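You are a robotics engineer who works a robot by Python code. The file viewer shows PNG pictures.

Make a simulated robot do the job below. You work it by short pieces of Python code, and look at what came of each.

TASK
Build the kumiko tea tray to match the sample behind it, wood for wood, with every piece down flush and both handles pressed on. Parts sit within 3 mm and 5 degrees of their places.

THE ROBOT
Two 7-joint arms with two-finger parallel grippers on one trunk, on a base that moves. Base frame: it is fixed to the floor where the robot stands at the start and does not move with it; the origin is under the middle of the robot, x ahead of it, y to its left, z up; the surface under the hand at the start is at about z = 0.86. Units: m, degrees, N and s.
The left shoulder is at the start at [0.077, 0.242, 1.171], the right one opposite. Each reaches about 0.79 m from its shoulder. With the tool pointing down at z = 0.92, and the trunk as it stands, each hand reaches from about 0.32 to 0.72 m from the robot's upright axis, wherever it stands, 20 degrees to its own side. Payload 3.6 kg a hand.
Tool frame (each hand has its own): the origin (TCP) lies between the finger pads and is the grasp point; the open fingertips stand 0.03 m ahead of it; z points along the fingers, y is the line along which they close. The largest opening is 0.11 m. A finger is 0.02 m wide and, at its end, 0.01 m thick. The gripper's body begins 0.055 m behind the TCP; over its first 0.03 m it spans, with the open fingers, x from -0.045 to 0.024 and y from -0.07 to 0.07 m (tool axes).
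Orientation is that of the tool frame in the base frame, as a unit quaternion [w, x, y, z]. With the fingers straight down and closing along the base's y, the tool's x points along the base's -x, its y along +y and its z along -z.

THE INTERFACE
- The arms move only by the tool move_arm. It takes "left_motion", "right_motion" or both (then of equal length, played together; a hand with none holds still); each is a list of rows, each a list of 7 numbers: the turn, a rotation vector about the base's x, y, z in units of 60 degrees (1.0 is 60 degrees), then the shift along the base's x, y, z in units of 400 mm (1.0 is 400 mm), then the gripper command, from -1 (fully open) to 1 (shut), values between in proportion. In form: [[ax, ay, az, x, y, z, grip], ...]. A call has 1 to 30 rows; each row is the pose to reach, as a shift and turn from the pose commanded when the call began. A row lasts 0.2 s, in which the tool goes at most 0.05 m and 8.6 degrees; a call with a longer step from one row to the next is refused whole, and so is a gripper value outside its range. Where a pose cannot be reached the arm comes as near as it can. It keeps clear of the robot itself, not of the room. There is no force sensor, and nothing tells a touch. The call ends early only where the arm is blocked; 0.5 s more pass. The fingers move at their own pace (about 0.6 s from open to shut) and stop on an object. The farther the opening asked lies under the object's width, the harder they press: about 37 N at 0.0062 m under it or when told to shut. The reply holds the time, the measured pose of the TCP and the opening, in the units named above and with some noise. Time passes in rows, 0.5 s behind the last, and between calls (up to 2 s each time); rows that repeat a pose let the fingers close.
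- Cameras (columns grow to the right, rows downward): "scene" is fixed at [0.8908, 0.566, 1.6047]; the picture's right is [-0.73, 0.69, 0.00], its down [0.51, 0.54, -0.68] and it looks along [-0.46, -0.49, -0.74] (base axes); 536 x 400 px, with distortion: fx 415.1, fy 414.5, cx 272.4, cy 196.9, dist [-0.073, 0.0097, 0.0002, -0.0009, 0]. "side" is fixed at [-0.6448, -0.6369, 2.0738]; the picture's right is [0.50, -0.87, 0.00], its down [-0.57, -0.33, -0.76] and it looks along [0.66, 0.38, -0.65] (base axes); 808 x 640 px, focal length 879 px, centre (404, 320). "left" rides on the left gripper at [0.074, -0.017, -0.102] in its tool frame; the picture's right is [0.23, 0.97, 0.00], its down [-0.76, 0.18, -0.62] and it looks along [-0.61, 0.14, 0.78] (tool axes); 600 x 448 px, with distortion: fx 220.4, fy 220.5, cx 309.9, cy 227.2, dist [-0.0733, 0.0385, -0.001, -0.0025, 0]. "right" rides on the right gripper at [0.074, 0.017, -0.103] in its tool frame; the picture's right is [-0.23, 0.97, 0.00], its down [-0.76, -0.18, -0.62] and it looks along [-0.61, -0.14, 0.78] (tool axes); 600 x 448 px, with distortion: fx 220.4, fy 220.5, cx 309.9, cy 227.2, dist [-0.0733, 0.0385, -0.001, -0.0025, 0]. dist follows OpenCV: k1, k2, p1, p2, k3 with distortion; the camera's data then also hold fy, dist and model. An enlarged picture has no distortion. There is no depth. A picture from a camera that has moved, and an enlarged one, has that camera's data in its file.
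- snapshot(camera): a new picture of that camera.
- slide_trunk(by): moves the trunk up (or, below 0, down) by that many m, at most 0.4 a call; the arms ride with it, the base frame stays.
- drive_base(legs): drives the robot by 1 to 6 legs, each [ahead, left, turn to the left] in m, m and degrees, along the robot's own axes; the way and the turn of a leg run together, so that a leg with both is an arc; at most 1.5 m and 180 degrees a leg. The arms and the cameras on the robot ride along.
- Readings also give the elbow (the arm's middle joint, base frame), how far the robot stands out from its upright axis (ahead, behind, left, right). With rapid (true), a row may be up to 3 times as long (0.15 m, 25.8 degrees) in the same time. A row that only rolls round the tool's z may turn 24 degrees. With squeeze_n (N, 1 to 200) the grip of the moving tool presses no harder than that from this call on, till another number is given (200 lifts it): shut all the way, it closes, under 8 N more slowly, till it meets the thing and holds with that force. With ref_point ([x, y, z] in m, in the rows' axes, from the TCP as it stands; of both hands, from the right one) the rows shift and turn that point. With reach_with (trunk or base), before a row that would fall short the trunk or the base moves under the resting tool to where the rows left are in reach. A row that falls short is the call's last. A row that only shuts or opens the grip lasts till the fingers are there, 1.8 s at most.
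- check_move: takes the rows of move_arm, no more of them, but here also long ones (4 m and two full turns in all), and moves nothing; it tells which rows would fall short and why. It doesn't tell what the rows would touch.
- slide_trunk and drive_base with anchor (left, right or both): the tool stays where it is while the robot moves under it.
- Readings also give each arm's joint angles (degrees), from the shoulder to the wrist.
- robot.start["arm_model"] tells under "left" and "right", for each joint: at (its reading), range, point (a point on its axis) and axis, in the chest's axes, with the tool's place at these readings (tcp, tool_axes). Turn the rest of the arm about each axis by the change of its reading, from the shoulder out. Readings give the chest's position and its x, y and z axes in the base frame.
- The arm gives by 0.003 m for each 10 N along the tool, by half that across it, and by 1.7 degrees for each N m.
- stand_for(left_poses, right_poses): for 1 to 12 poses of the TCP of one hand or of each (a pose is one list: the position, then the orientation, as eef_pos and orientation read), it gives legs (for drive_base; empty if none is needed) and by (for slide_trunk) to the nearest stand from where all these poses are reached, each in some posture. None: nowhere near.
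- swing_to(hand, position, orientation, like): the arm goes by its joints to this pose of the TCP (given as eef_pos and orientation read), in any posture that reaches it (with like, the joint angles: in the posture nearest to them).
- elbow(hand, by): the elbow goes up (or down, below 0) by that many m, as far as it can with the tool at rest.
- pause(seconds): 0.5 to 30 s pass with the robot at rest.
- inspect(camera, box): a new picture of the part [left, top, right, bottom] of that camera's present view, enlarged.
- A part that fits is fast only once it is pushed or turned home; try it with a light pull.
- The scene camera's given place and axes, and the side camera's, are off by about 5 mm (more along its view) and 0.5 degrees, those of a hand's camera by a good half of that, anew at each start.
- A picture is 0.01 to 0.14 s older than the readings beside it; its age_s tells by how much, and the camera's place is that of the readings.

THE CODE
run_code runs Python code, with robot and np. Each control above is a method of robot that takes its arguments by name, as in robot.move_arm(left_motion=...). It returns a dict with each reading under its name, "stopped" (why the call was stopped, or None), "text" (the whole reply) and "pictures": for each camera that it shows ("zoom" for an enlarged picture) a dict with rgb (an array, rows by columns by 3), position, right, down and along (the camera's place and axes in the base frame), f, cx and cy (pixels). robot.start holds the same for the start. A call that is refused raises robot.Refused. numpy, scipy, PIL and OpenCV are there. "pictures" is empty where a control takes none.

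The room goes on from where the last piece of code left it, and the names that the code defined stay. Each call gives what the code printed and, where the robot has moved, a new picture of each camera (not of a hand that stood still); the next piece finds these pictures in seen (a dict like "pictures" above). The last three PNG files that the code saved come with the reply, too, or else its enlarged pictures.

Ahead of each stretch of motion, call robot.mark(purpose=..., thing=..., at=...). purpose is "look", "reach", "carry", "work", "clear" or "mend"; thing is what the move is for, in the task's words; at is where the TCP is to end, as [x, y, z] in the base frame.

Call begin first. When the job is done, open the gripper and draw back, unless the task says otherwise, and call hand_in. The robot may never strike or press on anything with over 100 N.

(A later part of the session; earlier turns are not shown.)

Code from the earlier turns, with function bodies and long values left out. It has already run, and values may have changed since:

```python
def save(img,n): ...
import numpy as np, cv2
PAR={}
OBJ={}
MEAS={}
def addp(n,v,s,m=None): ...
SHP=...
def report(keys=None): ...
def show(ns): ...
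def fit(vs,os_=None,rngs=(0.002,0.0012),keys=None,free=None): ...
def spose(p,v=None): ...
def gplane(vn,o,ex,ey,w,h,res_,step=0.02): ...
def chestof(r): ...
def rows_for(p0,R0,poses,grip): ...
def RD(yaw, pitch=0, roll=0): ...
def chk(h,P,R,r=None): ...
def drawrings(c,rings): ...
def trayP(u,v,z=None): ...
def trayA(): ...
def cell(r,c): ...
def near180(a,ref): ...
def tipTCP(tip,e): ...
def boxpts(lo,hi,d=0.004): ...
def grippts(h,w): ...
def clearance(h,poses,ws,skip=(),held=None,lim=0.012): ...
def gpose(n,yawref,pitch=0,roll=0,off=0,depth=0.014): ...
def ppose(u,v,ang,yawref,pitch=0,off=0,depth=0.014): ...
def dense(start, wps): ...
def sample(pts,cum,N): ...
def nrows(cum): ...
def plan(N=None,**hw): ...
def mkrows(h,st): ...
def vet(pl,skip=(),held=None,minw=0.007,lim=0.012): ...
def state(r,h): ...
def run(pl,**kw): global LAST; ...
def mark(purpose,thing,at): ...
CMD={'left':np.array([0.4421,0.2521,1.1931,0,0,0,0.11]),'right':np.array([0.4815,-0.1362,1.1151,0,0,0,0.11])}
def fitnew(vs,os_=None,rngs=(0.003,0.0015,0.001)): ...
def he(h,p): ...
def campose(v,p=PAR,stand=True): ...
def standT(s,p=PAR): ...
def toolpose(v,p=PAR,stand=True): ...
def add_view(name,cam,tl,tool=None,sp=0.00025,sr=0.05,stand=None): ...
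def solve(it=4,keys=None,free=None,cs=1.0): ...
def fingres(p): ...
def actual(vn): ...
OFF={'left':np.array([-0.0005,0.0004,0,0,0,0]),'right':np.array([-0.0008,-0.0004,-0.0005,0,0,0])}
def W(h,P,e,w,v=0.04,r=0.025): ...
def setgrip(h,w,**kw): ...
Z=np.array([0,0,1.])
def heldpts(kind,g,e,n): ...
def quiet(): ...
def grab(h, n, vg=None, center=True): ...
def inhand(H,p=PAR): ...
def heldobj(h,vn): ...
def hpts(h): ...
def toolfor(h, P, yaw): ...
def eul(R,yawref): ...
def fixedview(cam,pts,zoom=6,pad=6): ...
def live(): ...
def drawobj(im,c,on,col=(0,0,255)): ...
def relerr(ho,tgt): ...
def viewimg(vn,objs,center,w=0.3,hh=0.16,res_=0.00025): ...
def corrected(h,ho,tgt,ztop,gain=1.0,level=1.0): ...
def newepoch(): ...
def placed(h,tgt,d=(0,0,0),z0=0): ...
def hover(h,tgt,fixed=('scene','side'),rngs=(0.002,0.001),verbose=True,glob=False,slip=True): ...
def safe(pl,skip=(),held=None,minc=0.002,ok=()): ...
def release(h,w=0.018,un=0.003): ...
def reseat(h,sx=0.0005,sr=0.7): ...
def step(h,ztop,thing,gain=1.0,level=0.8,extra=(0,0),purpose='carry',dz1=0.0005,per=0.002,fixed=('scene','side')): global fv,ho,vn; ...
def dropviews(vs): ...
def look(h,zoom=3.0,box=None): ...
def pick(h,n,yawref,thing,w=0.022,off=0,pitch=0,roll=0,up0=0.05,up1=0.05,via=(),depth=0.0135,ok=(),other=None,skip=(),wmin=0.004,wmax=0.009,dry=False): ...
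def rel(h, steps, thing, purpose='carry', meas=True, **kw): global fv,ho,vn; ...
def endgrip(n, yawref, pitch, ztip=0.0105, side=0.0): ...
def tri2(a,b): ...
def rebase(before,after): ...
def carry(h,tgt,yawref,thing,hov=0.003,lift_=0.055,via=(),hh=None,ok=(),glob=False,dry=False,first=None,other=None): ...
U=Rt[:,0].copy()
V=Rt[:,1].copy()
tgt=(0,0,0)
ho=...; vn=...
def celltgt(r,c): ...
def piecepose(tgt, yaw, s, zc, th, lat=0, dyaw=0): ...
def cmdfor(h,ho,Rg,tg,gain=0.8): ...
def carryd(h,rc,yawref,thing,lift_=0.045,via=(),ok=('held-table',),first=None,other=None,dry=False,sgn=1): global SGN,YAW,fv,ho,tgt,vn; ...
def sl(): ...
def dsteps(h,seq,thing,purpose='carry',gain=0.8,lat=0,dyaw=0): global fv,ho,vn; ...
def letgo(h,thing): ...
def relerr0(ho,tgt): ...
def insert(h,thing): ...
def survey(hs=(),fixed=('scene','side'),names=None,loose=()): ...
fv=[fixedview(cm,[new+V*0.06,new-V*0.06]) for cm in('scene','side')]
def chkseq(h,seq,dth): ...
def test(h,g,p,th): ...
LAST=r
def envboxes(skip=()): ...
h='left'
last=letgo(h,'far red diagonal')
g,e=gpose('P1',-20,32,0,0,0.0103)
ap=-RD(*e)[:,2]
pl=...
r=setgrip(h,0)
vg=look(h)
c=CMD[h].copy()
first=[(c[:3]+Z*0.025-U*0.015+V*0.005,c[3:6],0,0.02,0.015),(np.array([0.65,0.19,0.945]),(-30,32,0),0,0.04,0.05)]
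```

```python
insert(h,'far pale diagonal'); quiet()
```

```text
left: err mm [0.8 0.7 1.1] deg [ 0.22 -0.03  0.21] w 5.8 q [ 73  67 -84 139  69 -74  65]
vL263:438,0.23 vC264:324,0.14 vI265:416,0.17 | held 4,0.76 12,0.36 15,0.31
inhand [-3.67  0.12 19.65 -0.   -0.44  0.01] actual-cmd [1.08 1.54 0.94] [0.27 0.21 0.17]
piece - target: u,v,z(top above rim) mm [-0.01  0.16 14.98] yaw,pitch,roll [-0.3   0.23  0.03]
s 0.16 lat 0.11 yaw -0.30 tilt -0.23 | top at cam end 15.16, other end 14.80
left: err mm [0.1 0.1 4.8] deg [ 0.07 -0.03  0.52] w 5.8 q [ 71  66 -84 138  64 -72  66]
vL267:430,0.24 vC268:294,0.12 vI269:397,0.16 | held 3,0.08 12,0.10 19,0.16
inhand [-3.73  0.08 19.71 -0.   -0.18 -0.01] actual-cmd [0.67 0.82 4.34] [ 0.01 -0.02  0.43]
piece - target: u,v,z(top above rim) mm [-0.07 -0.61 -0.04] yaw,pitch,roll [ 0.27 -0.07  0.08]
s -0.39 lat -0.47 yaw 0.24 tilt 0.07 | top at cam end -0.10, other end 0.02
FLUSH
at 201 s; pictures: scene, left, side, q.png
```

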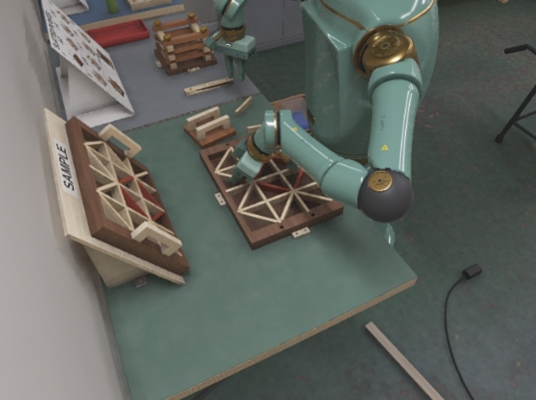

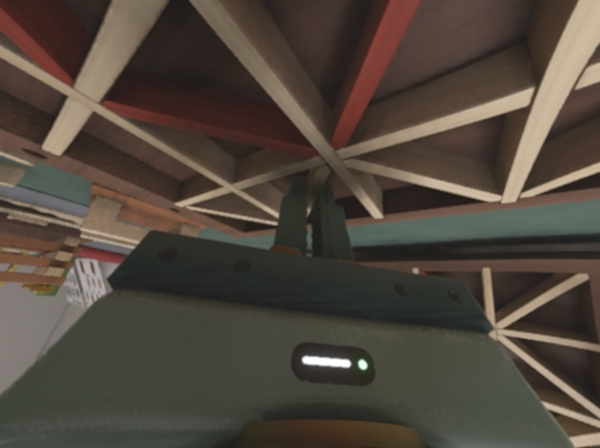

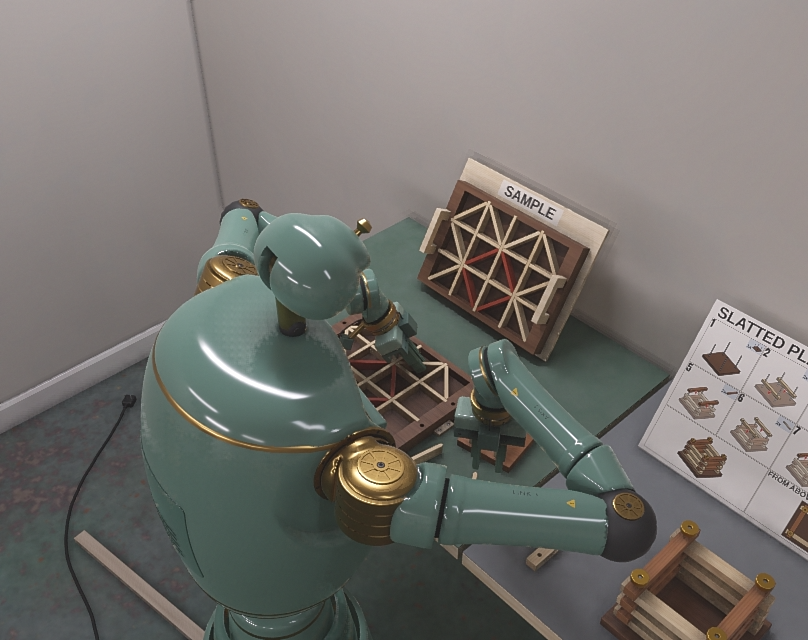

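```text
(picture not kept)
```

```python
last=letgo(h,'far pale diagonal')
c=CMD['left']; wl=[(c[:3]+Z*0.05,c[3:6],0.018,0.025,0.025),(np.array([0.51,0.27,0.99]),(-70,0,0),0.03,0.045)]
h='right'; OFF['right']=np.array([0.0003,-0.0005,0.0015,0.1,0,0])
pick(h,'P8',-162,'near pale diagonal',w=0.026,up0=0,up1=0.045,other={'left':wl},skip=[last]); print(LAST['right_elbow'])
carryd(h,(2,3),-152,'near pale diagonal',lift_=0.06); insert(h,'near pale diagonal'); quiet()
```

```text
left: err mm [-0.3 -0.4 -1.2] deg [0.12 0.06 0.5 ] w 17.9 q [ 70  66 -84 139  64 -72  66]
right 10 rows: finger-table 5.5@20
left 10 rows: finger-floor 2.6@0; finger-pL2 6.0@0; finger-pCB 6.3@0
right: err mm [ 0.6 -1.2  0.5] deg [ 0.15 -0.21  0.23] w 25.8 q [  81   38  -90  134 -145  112   12]
left: err mm [0.6 0.2 0.9] deg [-0.22  0.29  0.46] w 30.1 q [  83  103  -74  122  127 -107   13]
right: err mm [ 1.4 -1.   1.8] deg [ 0.15 -0.21  0.23] w 5.7 q [  81   38  -90  134 -145  112   12]
grasp actual-cmd [ 1.38 -0.45  2.  ] [ 0.06 -0.02  0.2 ]
in hand [-1.1 -0.3 17. ]
[0.0947, -0.5169, 1.0882]
right 11 rows: held-table -0.5@0; held-pL1 2.3@22; held-pCC 2.4@22; held-pR4 5.1@22; finger-table 5.5@0; held-rimu-1 6.1@22; held-rimv-1 6.1@22
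right: err mm [ 0.5 -0.4  2.1] deg [0.14 0.02 0.15] w 5.7 q [  86   -6  -90  106 -139  117   16]
vR272:297,0.18 vC273:239,0.12 vI274:150,0.12 | held 14,0.26 15,0.18 10,1.73
inhand [-0.66  0.04 16.11  0.    0.23  0.05] actual-cmd [ 1.31 -0.99  1.8 ] [0.24 0.14 0.12]
piece - target: u,v,z(top above rim) mm [ 0.19 -0.93 24.46] yaw,pitch,roll [ 0.05 -2.28 -0.28]
s -0.92 lat 0.74 yaw 0.07 tilt 2.28 | top at cam end 22.65, other end 26.28
right: err mm [ 2.1 -2.3  2.4] deg [0.15 0.24 0.22] w 5.7 q [  85   -5  -92  108 -142  115   18]
vR276:295,0.17 vC277:257,0.12 vI278:131,0.14 | held 14,0.27 15,0.03 9,0.31
inhand [-0.62  0.02 16.15  0.    0.39  0.06] actual-cmd [ 1.59 -0.57  2.1 ] [0.23 0.25 0.18]
piece - target: u,v,z(top above rim) mm [ 0.62  0.67 14.26] yaw,pitch,roll [ 0.08  0.06 -0.04]
s 0.92 lat -0.04 yaw 0.07 tilt -0.06 | top at cam end 14.31, other end 14.21
right: err mm [ 1.2 -1.7  5.2] deg [ 0.41 -0.1   0.41] w 5.7 q [  83   -5  -93  107 -144  115   17]
vR280:279,0.15 vC281:278,0.12 vI282:115,0.17 | held 14,0.25 15,0.17 4,0.41
inhand [-0.88  0.03 16.14  0.    0.52  0.05] actual-cmd [ 1.34 -0.65  5.28] [ 0.4  -0.09  0.35]
piece - target: u,v,z(top above rim) mm [-0.2  -0.12 -0.32] yaw,pitch,roll [0.12 0.5  0.  ]
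s -0.14 lat -0.05 yaw 0.15 tilt -0.50 | top at cam end 0.08, other end -0.72
FLUSH
at 210 s; pictures: scene, right, left, side, q.png
```

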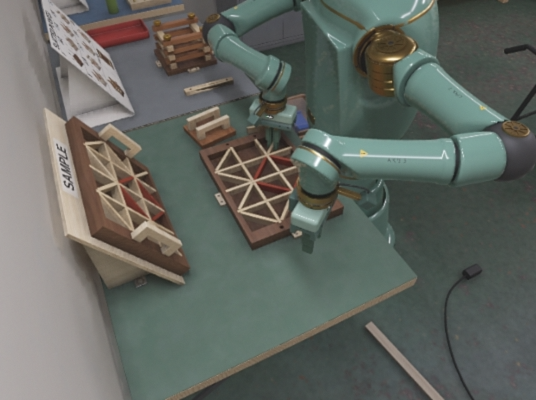

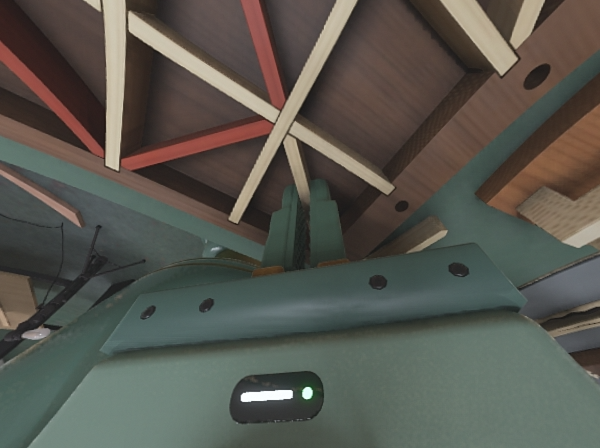

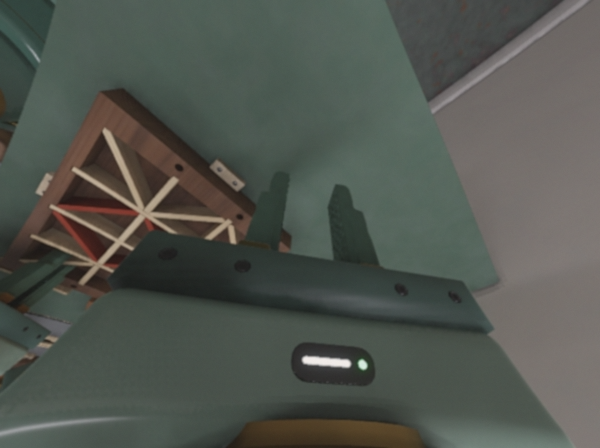

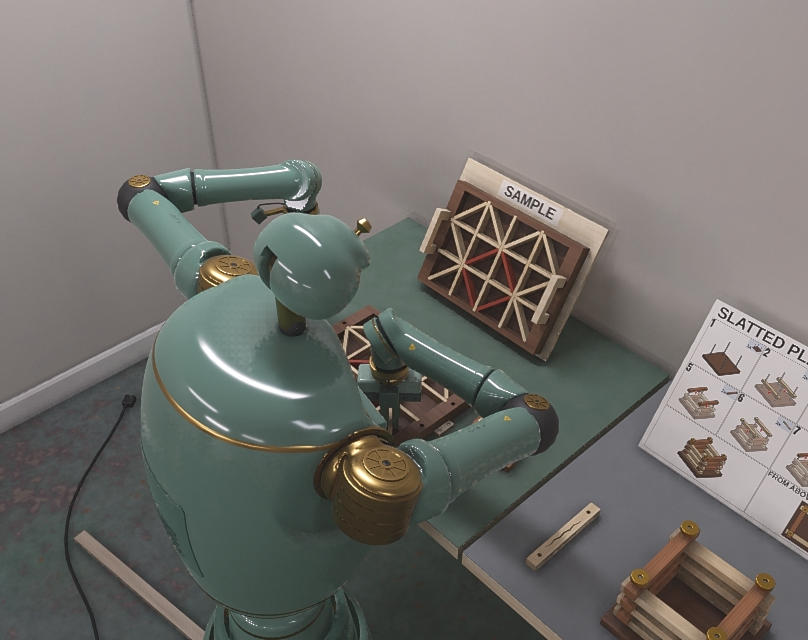

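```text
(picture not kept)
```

```python
OFF['right']=np.array([0.0013,-0.0006,0.0018,0.15,0,0])
last=letgo(h,'near pale diagonal'); show(['P7.x','P7.y','P7.c'])
pick(h,'P7',-207,'last pale diagonal',w=0.022,skip=[last],up0=0.048,up1=0.052)
carryd(h,(1,3),-242,'last pale diagonal',lift_=0.055); insert(h,'last pale diagonal'); quiet()
```

```text
right: err mm [ 2.  -2.1  1.5] deg [ 0.41 -0.1   0.41] w 18.0 q [  83   -5  -93  108 -144  115   18]
P7.x=260.48(0.26)  P7.y=-145.79(0.22)  P7.c=-27.73(0.23)
right 13 rows: finger-floor 5.2@0; finger-table 5.5@26
right: err mm [-0.9 -1.1  0.8] deg [-0.03 -0.11  0.33] w 21.7 q [  82   13  -93  124 -146  114   72]
right: err mm [-0.7 -0.8  2.5] deg [0.   0.   0.33] w 6.2 q [  82   13  -93  124 -146  114   72]
grasp actual-cmd [-0.01 -0.44  1.79] [-0.07 -0.04  0.35]
in hand [ 1.2 -0.5 16.5]
right 10 rows: held-table 0.0@0; held-rimv-1 2.3@20; held-pL2 2.5@20; held-pP2 5.3@20; finger-table 5.5@0; held-pL1 6.3@20; held-pCC 6.4@20; held-pP8 6.7@20; held-pR1 6.8@20
right: err mm [ 1.8 -0.5  0.3] deg [-0.06 -0.05  0.26] w 6.2 q [  84   -5  -86   94 -142  117   92]
vR285:487,0.18 vC286:392,0.12 vI287:409,0.14 | held 8,0.40 21,0.21 21,0.10
inhand [ 1.66 -0.05 16.21  0.01 -0.04  0.01] actual-cmd [ 1.59 -0.26  1.7 ] [ 0.02 -0.07  0.16]
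piece - target: u,v,z(top above rim) mm [-0.5   1.26 23.45] yaw,pitch,roll [ 0.04 -2.53 -0.07]
s -1.68 lat -0.55 yaw 0.02 tilt 2.53 | top at cam end 21.45, other end 25.46
right: err mm [ 1.  -1.7  2. ] deg [0.27 0.1  0.54] w 6.2 q [  84   -5  -87   94 -144  117   93]
vR289:445,0.17 vC290:413,0.10 vI291:384,0.14 | held 11,0.33 22,0.18 23,0.10
inhand [ 1.71 -0.04 16.26  0.   -0.03  0.04] actual-cmd [ 1.11 -0.49  2.2 ] [ 0.22 -0.04  0.55]
piece - target: u,v,z(top above rim) mm [ 0.   -0.54 14.44] yaw,pitch,roll [ 0.44 -0.18 -0.07]
s 0.35 lat 0.37 yaw 0.42 tilt 0.18 | top at cam end 14.30, other end 14.58
right: err mm [-0.2 -1.2  6.3] deg [-0.01  0.    0.35] w 6.2 q [  84   -6  -90   93 -142  112   95]
vR293:387,0.16 vC294:460,0.11 vI295:367,0.13 | held 11,0.21 23,0.07 24,0.11
inhand [ 1.59  0.02 16.2   0.   -0.11  0.04] actual-cmd [ 1.55 -0.82  5.66] [-0.05  0.11  0.27]
piece - target: u,v,z(top above rim) mm [0.33 0.03 0.03] yaw,pitch,roll [-0.25  0.1   0.25]
s 0.23 lat -0.21 yaw -0.28 tilt -0.10 | top at cam end 0.11, other end -0.05
FLUSH
at 219 s; pictures: scene, right, side, q.png
```

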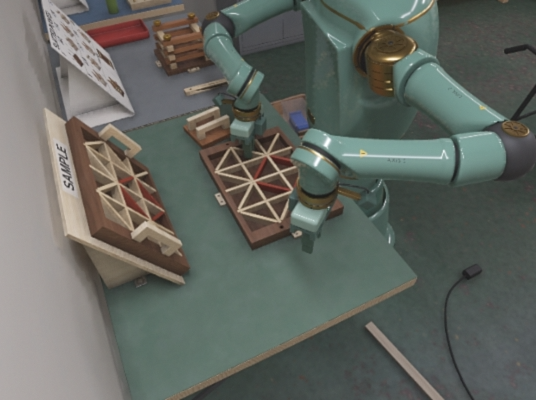

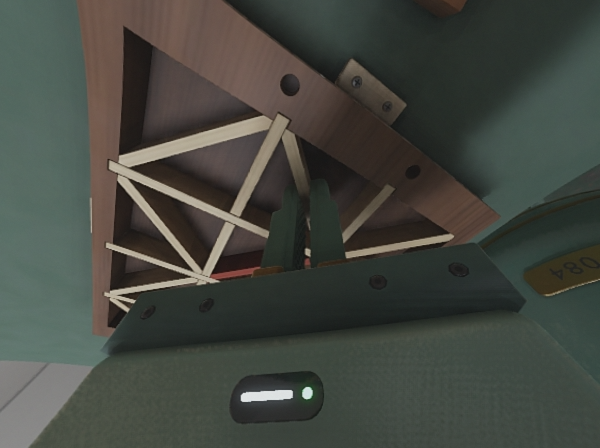

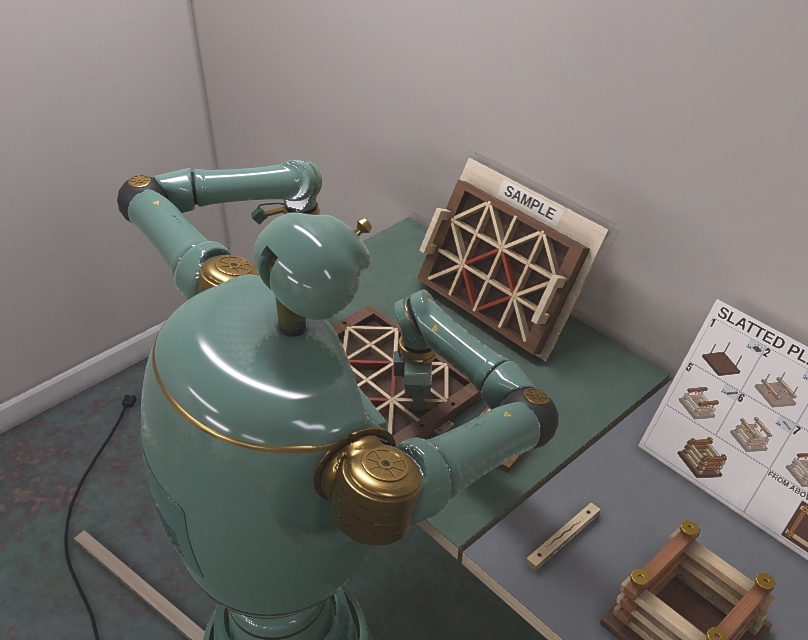

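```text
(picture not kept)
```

```python
last=letgo(h,'last pale diagonal'); OFF['right']=np.array([0.0008,-0.0005,0.0017,0.15,0,0])
pick(h,'H2',-187,'handle',w=0.032,skip=[last],up0=0.075,up1=0.045,depth=0.019,wmin=0.011,wmax=0.016)
c=CMD[h].copy(); mark('carry','handle',c[:3]+Z*0.03)
run(plan(right=[(c[:3]+Z*0.03,c[3:6],0,0.008)]))
R,t=OBJ['H2']['pose'](PAR); t=t+Z*0.03
fv=[fixedview(cm,[t+R[:,0]*0.06,t-R[:,0]*0.06,t-Z*0.06]) for cm in('scene','side')]
ims=[gplane(v,t-Z*0.025,R[:,0],Z,0.13,0.08,0.0002,0.01) for v in fv]
save(np.vstack(ims),'a.png')
```

```text
right: err mm [ 2.2 -1.6  1.7] deg [-0.11  0.06  0.35] w 17.7 q [  84   -6  -90   93 -142  113   95]
right 14 rows: finger-floor 5.2@0
right: err mm [-0.8 -2.8 -0.2] deg [ 0.22 -0.24  0.35] w 31.6 q [  95   23  -96  102 -126  100   27]
right: err mm [-0.4 -2.8 -0.4] deg [ 0.1  -0.24  0.35] w 12.9 q [  95   23  -96  102 -126  100   27]
grasp actual-cmd [ 0.24 -0.89 -0.03] [ 0.15 -0.05  0.3 ]
in hand [ 0.5 -0.4  9.3]
right: err mm [ 1.4 -0.4  1.3] deg [ 0.22 -0.13  0.35] w 12.9 q [  99   23  -95  103 -124  103   26]
at 225 s; pictures: scene, right, side, a.png
```

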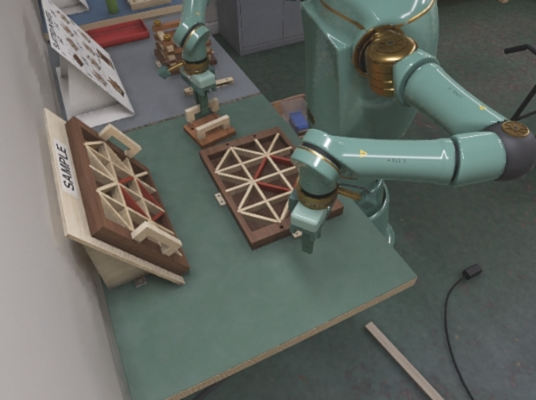

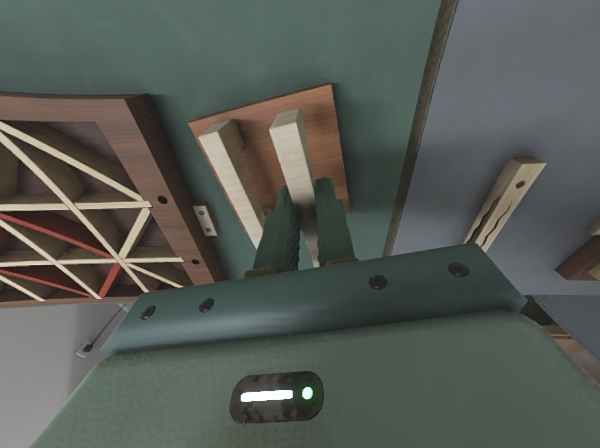

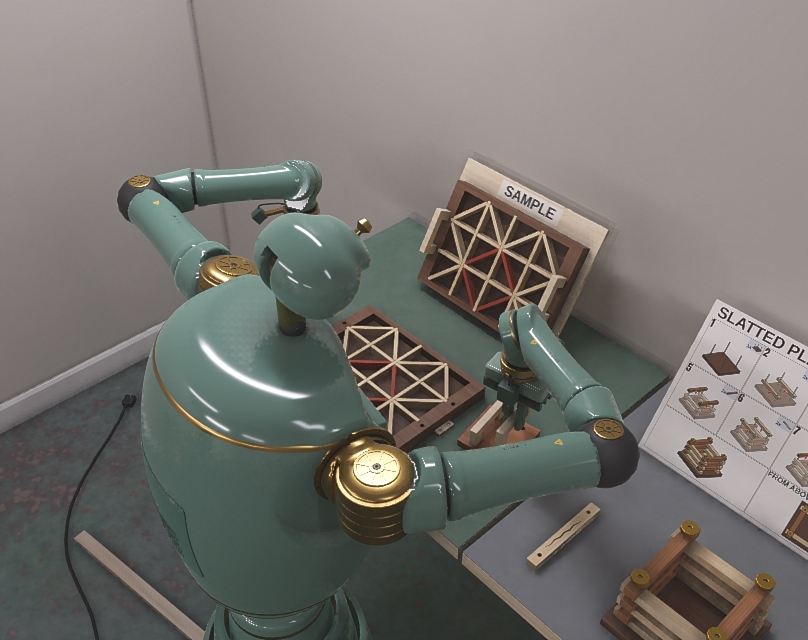

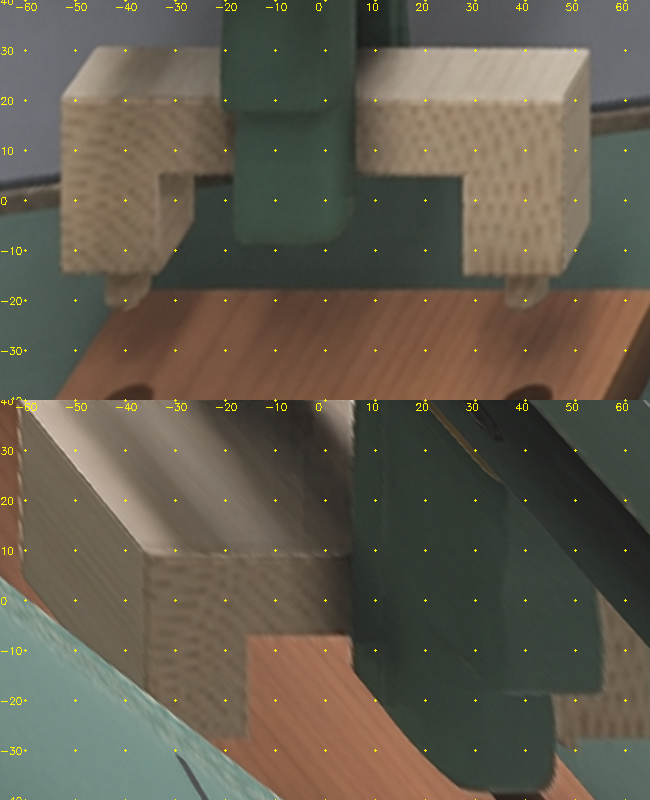

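```python
tgt=(0,-PAR['hy'],0); OFF['right']=np.array([0.001,-0.0005,0.0015,0.3,0,0]); c=CMD[h].copy()
yaw=near180(trayA(),-197); P,e=toolfor(h,trayP(0,tgt[1])+Z*0.048,yaw)
vn,ho,fv=carry(h,tgt,-197,'handle',hh=0.045,hov=0.003,first=[(c[:3]+Z*0.038,c[3:6],0,0.02,0.012)],via=[W(h,P+Z*0.04-V*0.025,e,0,0.035,0.012)],ok=['held-rimv-1'])
R,t=OBJ[ho]['pose'](PAR)
save(np.vstack([gplane(v,t-Z*0.025,R[:,0],Z,0.13,0.07,0.0002,0.01) for v in fv]),'a.png')
```

```text
right 11 rows: held-rimv-1 1.0@22
right: err mm [-0.4  0.1  2.3] deg [0.02 0.11 0.31] w 12.9 q [  94    4  -92  103 -129  108   54]
vR300:686,0.16 vC301:246,0.14 vI302:319,0.15 | held 20,0.30 24,0.37 14,0.16
inhand [ 0.66 -0.07  9.05  0.01 -0.23  0.07] actual-cmd [ 1.04 -0.22  2.03] [0.09 0.14 0.19]
piece - target: u,v,z(top above rim) mm [-0.04  0.29 48.75] yaw,pitch,roll [-0.03 -0.4  -0.04]
at 228 s; pictures: scene, right, side, a.png
```

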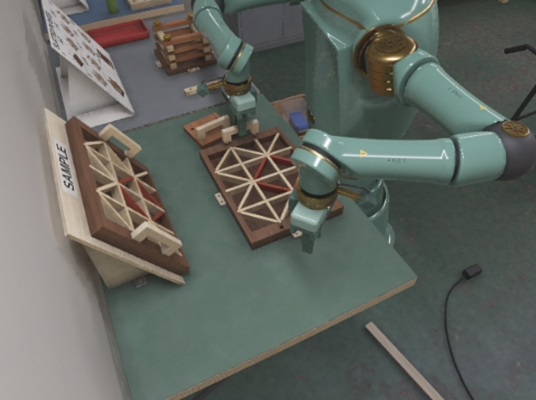

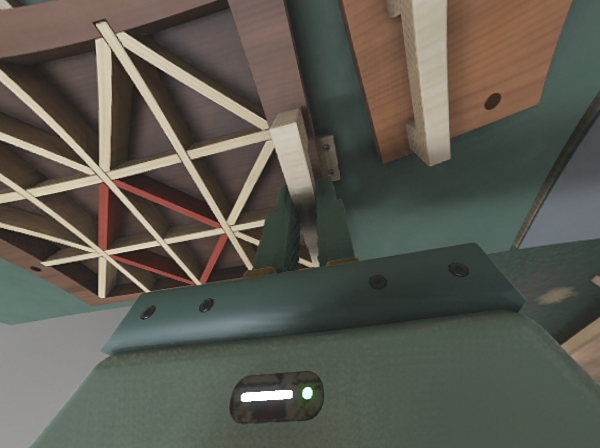

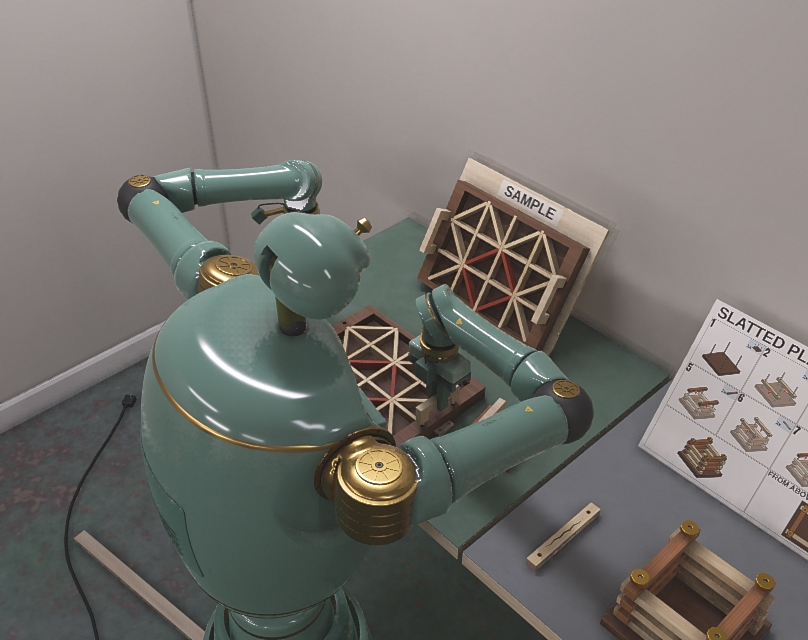

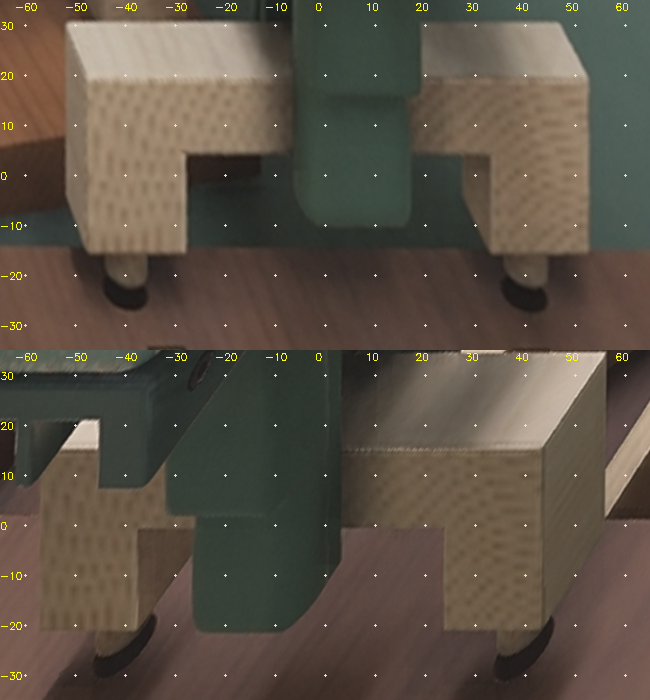

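```python
step(h,0.0415,'handle',gain=0.8,level=0.6,dz1=0.0015)
R,t=OBJ[ho]['pose'](PAR)
save(gplane(fv[0],t-Z*0.025,R[:,0],Z,0.13,0.07,0.0002,0.01),'a.png')
```

```text
right: err mm [ 0.2 -0.7  0.6] deg [-0.17  0.03  0.28] w 12.9 q [  94    4  -93  103 -130  107   54]
vR304:632,0.17 vC305:264,0.13 vI306:288,0.16 | held 20,0.23 24,0.25 15,0.14
inhand [ 0.67 -0.1   8.98  0.01 -0.26  0.08] actual-cmd [0.99 0.55 2.02] [-0.17  0.07  0.18]
piece - target: u,v,z(top above rim) mm [-0.23  0.84 41.56] yaw,pitch,roll [-0.01 -0.04  0.21]
at 229 s; pictures: scene, right, side, a.png
```

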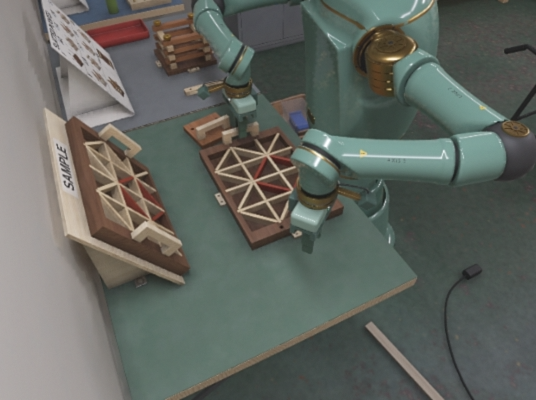

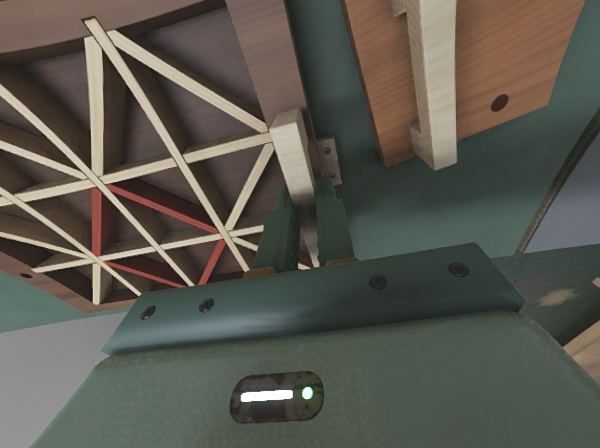

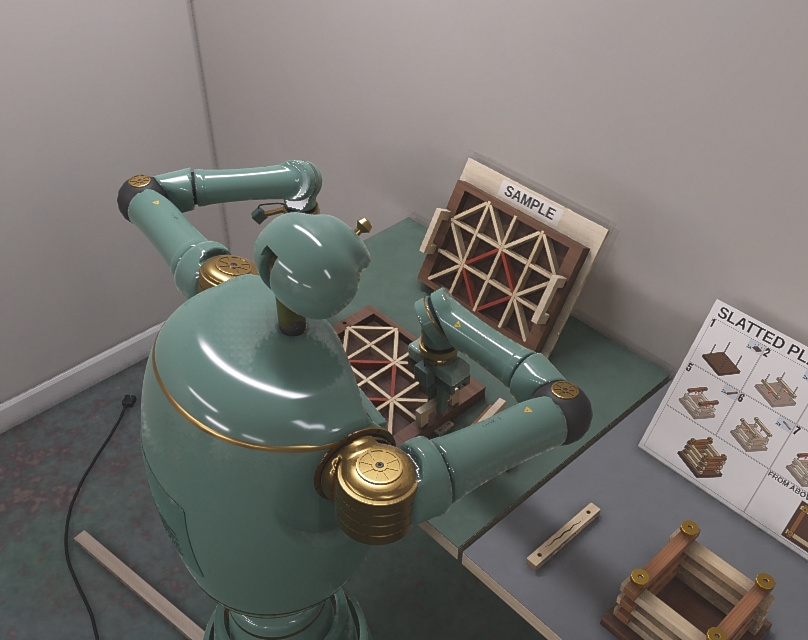

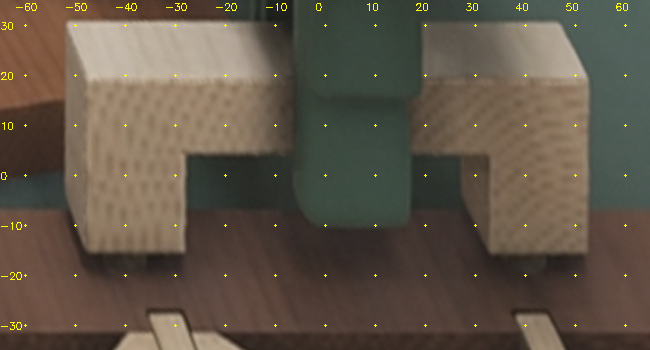

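```python
step(h,0.030,'handle',gain=0.9,level=0.5,dz1=0.002,per=0.0025,purpose='work')
R,t=OBJ[ho]['pose'](PAR)
save(np.vstack([gplane(v,t-Z*0.025,R[:,0],Z,0.13,0.07,0.0002,0.01) for v in fv]),'a.png')
```

```text
right: err mm [ 0.3 -0.1  7.7] deg [ 0.25 -0.35  0.16] w 12.9 q [  93    4  -93  103 -131  106   54]
vR308:623,0.17 vC309:265,0.13 vI310:286,0.15 | held 21,0.16 24,0.34 14,0.11
inhand [ 0.68 -0.07  9.01  0.01 -0.3   0.09] actual-cmd [0.92 0.5  7.85] [ 0.18 -0.12  0.16]
piece - target: u,v,z(top above rim) mm [-0.05  0.08 35.8 ] yaw,pitch,roll [-0.    0.02 -0.28]
at 230 s; pictures: scene, right, side, a.png
```

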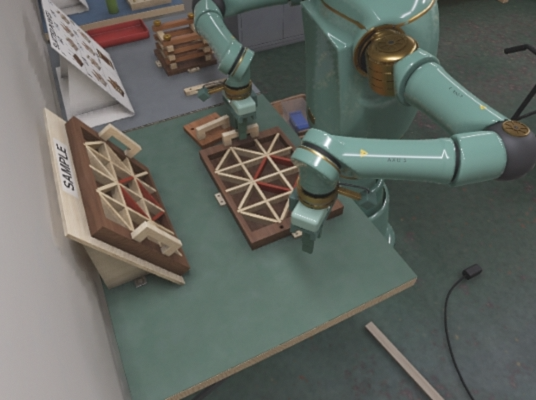

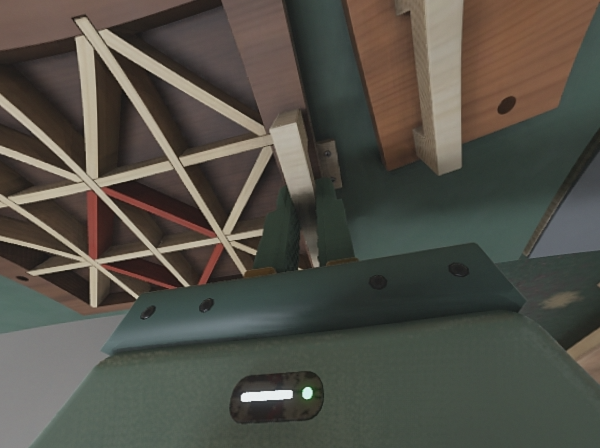

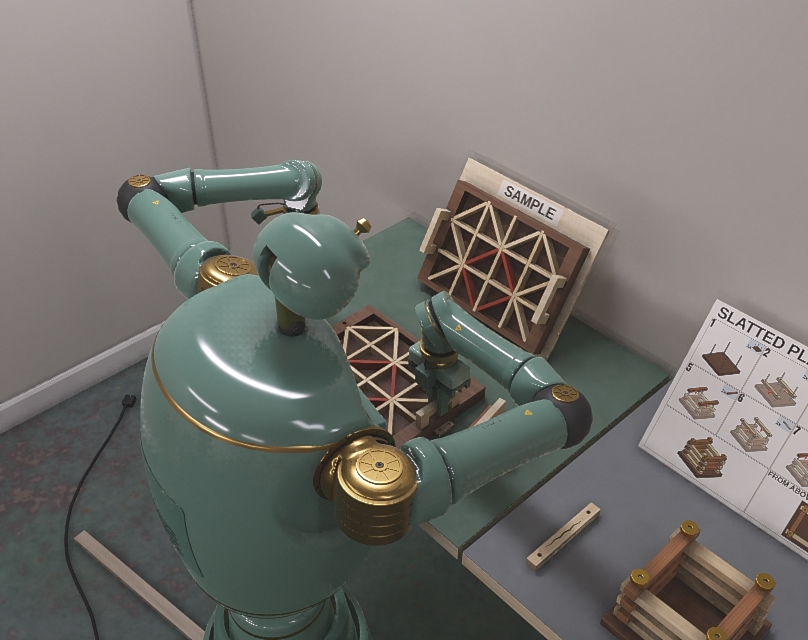

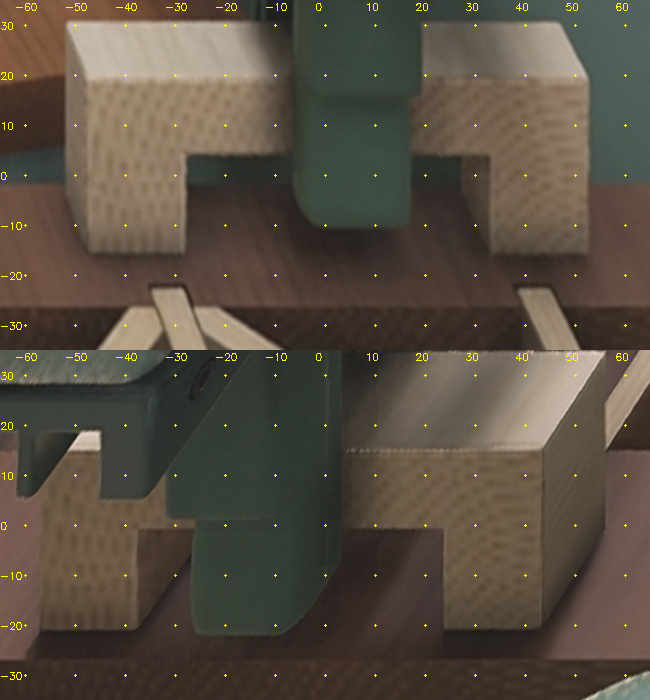

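```python
Rs,ts=spose(PAR)
for s_,n in((1,'shl'),(-1,'shr')):
    for k,v_,sg in(('u',0,.001),('v',s_*0.158,.001),('z',0.0355,.002)): addp(n+'.'+k,v_,sg)
    def pose(p,_=None,n=n):
        R,t=spose(p); return R,t+R@np.array([p[n+'.u'],p[n+'.v'],p[n+'.z']])
    OBJ[n]=dict(kind='handle',col='pale',pose=pose,par=[n+'.'+k for k in 'uvz']+['smp.x','smp.y','smp.z','smp.c','smp.b']+SHP['handle'],old=True)
pts=[ts+Rs@np.array([a,b,0.02]) for a in(-.12,.12) for b in(-.17,.17)]
sv=[fixedview(cm,pts) for cm in('scene','side')]
fit(sv,['shl','shr','smp'],rngs=(0.002,0.001),keys=[(v,o) for v in sv for o in('shl','shr','smp')],free=lambda n:n.split('.')[0] in('shl','shr','smp'))
report([k for k in MEAS if k[0] in sv]); show([n+'.'+k for n in('shl','shr') for k in 'uvz']); show(['smp.x','smp.y','smp.z','smp.c','smp.b'])
dropviews(sv); quiet()
```

```text
('vC311', 'shl') 31 med|r| 0.15 in 1.00
('vC311', 'shr') 27 med|r| 0.24 in 0.96
('vC311', 'smp') 183 med|r| 0.24 in 0.97
('vI312', 'shl') 33 med|r| 0.08 in 0.97
('vI312', 'shr') 36 med|r| 0.13 in 0.97
('vI312', 'smp') 190 med|r| 0.15 in 0.99
shl.u=0.10(0.19)  shl.v=157.79(0.09)  shl.z=35.90(0.08)  shr.u=0.21(0.17)  shr.v=-157.89(0.09)  shr.z=35.95(0.09)
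smp.x=699.26(0.03)  smp.y=-69.99(0.05)  smp.z=985.49(0.04)  smp.c=-17.16(0.01)  smp.b=-60.03(0.02)
at 230 s; pictures: q.png
```

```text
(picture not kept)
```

```python
rel(h,[(0,0,-2),(0,0,-3.7)],'handle','work')
e0=actual(vn)[0][2]; tz=OBJ[ho]['pose'](PAR)[1][2]
rel(h,[(0,0,e0*0.5),(0,0,e0-0.5),(0,0,e0+1.2),(0,0,e0+2.0)],'handle','work')
print('handle rose',(OBJ[ho]['pose'](PAR)[1][2]-tz)*1000)
R,t=OBJ[ho]['pose'](PAR)
save(np.vstack([gplane(v,t-Z*0.035,R[:,0],Z,0.13,0.09,0.0002,0.01) for v in fv]),'a.png')
```

```text
right: err mm [ 0.3 -0.1 11.4] deg [ 0.25 -0.35  0.16] w 12.9 q [  93    4  -93  103 -131  106   54]
vR314:624,0.17 vC315:265,0.13 vI316:290,0.16 | held 21,0.17 24,0.25 14,0.12
inhand [ 0.68 -0.06  9.01  0.01 -0.33  0.1 ] actual-cmd [ 0.9   0.48 11.55] [ 0.19 -0.17  0.17]
piece - target: u,v,z(top above rim) mm [-0.05  0.04 35.8 ] yaw,pitch,roll [ 0.01  0.04 -0.31]
right: err mm [ 0.8 -1.5  2.9] deg [ 0.04 -0.2   0.27] w 12.9 q [  94    4  -93  103 -130  106   54]
vR318:641,0.16 vC319:261,0.13 vI320:294,0.15 | held 20,0.14 24,0.24 15,0.20
inhand [ 0.64 -0.1   9.15  0.   -0.41  0.1 ] actual-cmd [ 1.16 -0.1   1.47] [ 0.16 -0.11  0.23]
piece - target: u,v,z(top above rim) mm [ 0.31 -0.28 39.13] yaw,pitch,roll [ 0.09 -0.09 -0.27]
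handle rose 3.328923967645059
at 232 s; pictures: scene, right, side, a.png
```

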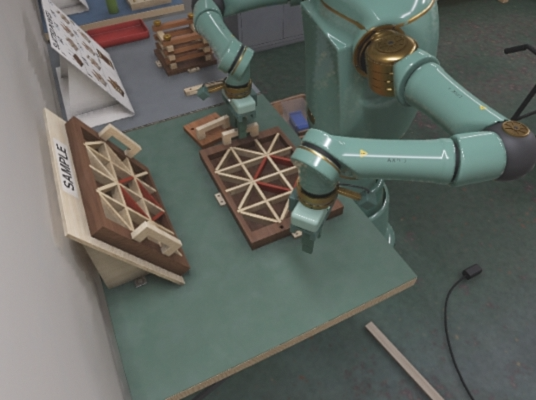

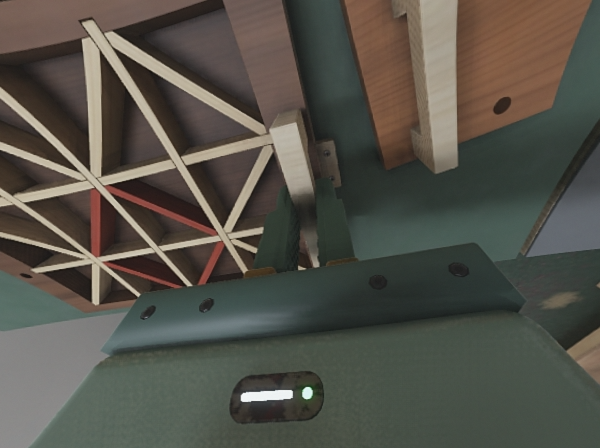

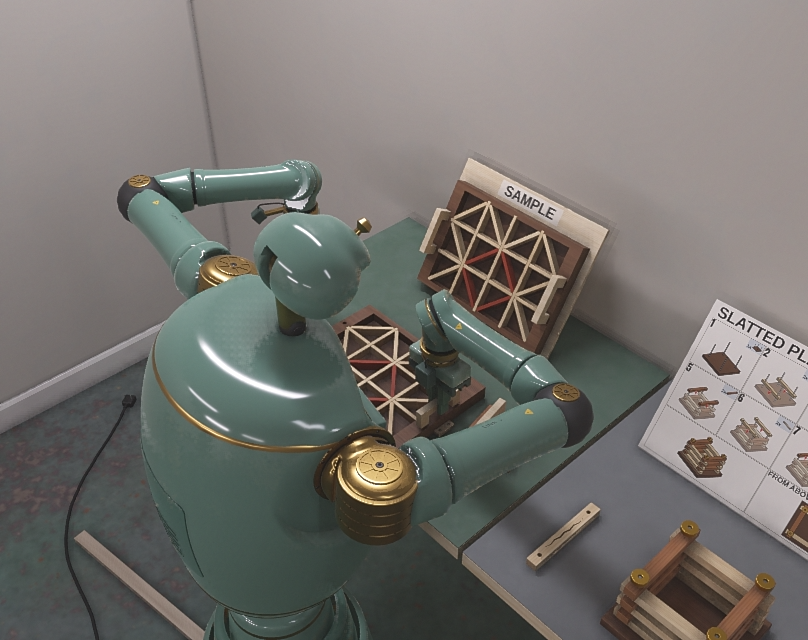

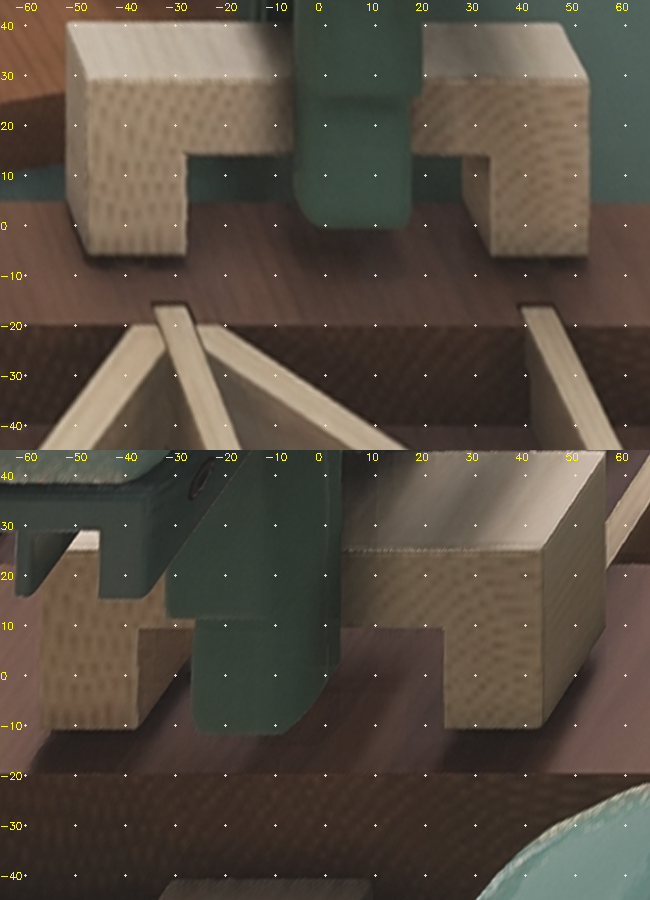

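```python
rel(h,[(-0.2,0.2,4),(-0.3,0.2,8),(-0.3,0.2,10)],'handle','mend')
step(h,0.041,'handle',gain=0.8,level=0.6,dz1=0.0015,purpose='mend',extra=(0,-0.2)); quiet()
```

```text
right: err mm [1.9 0.8 2.2] deg [ 0.04 -0.2   0.16] w 12.9 q [  95    4  -92  104 -130  107   54]
vR322:693,0.15 vC323:250,0.11 vI324:325,0.13 | held 21,0.13 24,0.33 14,0.31
inhand [ 0.68 -0.11  9.04  0.01 -0.49  0.1 ] actual-cmd [ 1.3  -0.47  1.91] [ 0.1  -0.23  0.13]
piece - target: u,v,z(top above rim) mm [ 0.36 -0.38 49.68] yaw,pitch,roll [-0.01 -0.04 -0.24]
right: err mm [ 1.4 -0.   1.3] deg [ 0.19 -0.22  0.15] w 12.9 q [  94    4  -93  104 -130  106   55]
vR326:634,0.16 vC327:261,0.14 vI328:295,0.15 | held 20,0.17 25,0.30 14,0.20
inhand [ 0.62 -0.09  9.17  0.01 -0.39  0.11] actual-cmd [1.2  0.08 2.14] [ 0.24 -0.19  0.13]
piece - target: u,v,z(top above rim) mm [-0.38  0.2  41.1 ] yaw,pitch,roll [-0.    0.01 -0.22]
at 234 s; pictures: scene, side, q.png
```

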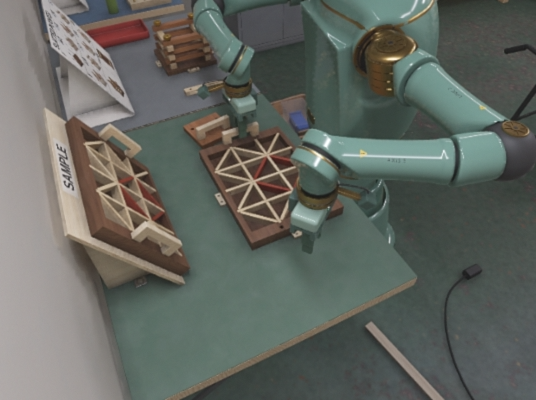

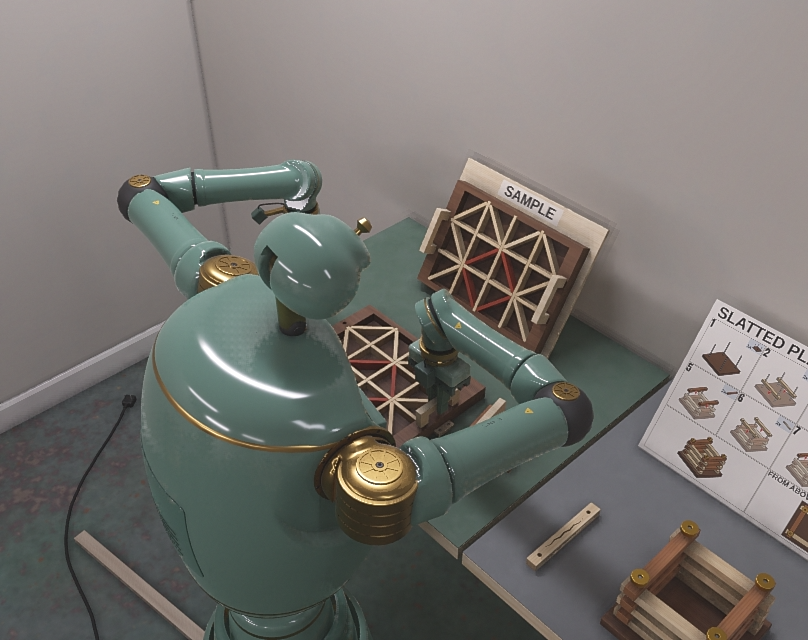

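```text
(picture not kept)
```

```python
step(h,0.0366,'handle',gain=0.8,level=0.3,dz1=0.0015,purpose='work')
rel(h,[(0,0,-3),(0,0,-6),(0,0,-9),(0,0,-12),(0,0,-14.5),(0,0,-16)],'handle','work'); quiet()
```

```text
right: err mm [ 1.6 -1.3  3.4] deg [-0.17  0.05  0.26] w 12.9 q [  94    4  -94  103 -130  106   54]
vR330:617,0.16 vC331:259,0.11 vI332:276,0.12 | held 20,0.11 24,0.22 12,0.14
inhand [ 0.64 -0.11  9.16  0.01 -0.48  0.11] actual-cmd [1.49 0.14 2.6 ] [-0.05  0.15  0.14]
piece - target: u,v,z(top above rim) mm [ 0.26  0.16 37.07] yaw,pitch,roll [ 0.01 -0.33  0.23]
right: err mm [ 1.3 -1.3 13.9] deg [ 0.1  -0.45  0.26] w 13.0 q [  93    4  -94  103 -131  106   55]
vR334:600,0.16 vC335:278,0.14 vI336:287,0.16 | held 18,0.14 25,0.36 13,0.26
inhand [ 0.67 -0.12  6.7   0.   -0.72  0.08] actual-cmd [ 1.12  0.12 14.61] [ 0.1  -0.39  0.22]
piece - target: u,v,z(top above rim) mm [-0.14  0.06 35.54] yaw,pitch,roll [ 0.06 -0.09 -0.08]
at 236 s; pictures: scene, right, side, q.png
```

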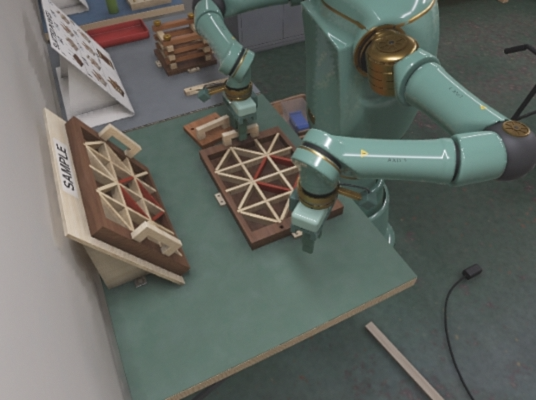

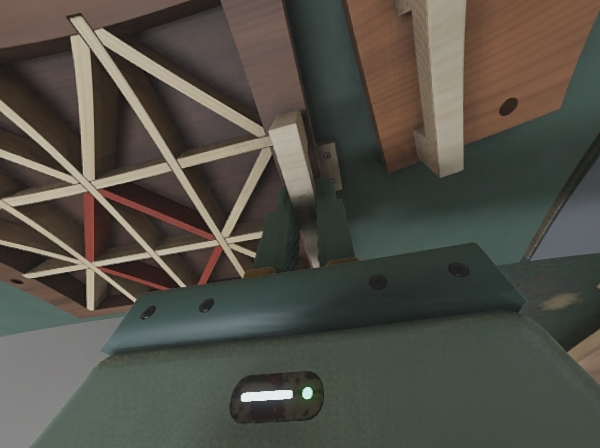

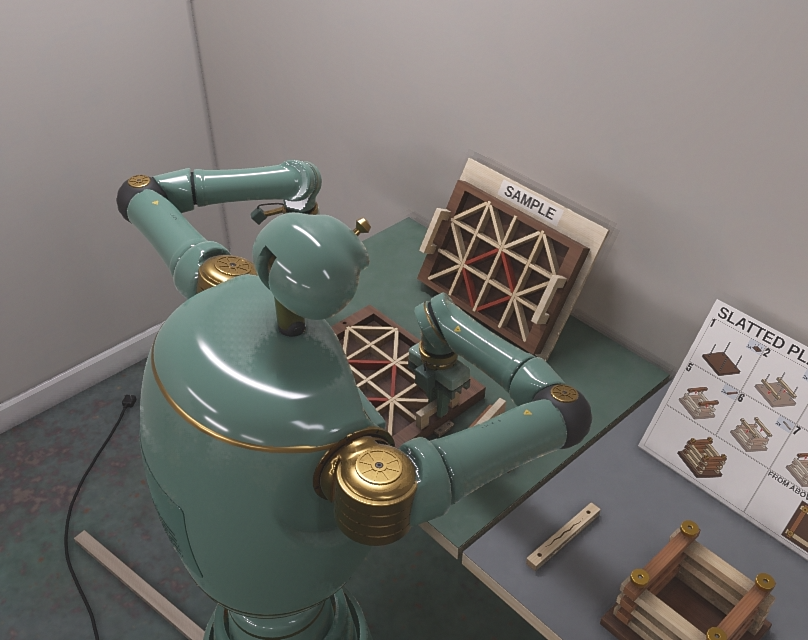

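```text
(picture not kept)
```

```python
e0=actual(vn)[0][2]-2.0; tz=toolpose(vn)[0][2]
rel(h,[(0,0,e0*0.5),(0,0,e0-1),(0,0,e0+0.8),(0,0,e0+1.7)],'handle','work')
print('tool rose',(toolpose(vn)[0][2]-tz)*1000)
R,t=OBJ[ho]['pose'](PAR)
save(np.vstack([gplane(v,t-Z*0.035,R[:,0],Z,0.13,0.06,0.0002,0.01) for v in fv]),'a.png')
```

```text
right: err mm [ 1.4 -1.4 -0.4] deg [ 0.   -0.32  0.38] w 12.9 q [  93    4  -94  103 -131  106   55]
vR338:599,0.15 vC339:264,0.14 vI340:284,0.14 | held 19,0.09 24,0.29 13,0.09
inhand [ 0.73 -0.11  6.17  0.01 -0.69  0.08] actual-cmd [1.18 0.13 0.01] [ 0.06 -0.29  0.24]
piece - target: u,v,z(top above rim) mm [-0.04  0.08 35.79] yaw,pitch,roll [ 0.06 -0.16 -0.01]
tool rose -0.29241411052138844
at 237 s; pictures: scene, side, a.png
```

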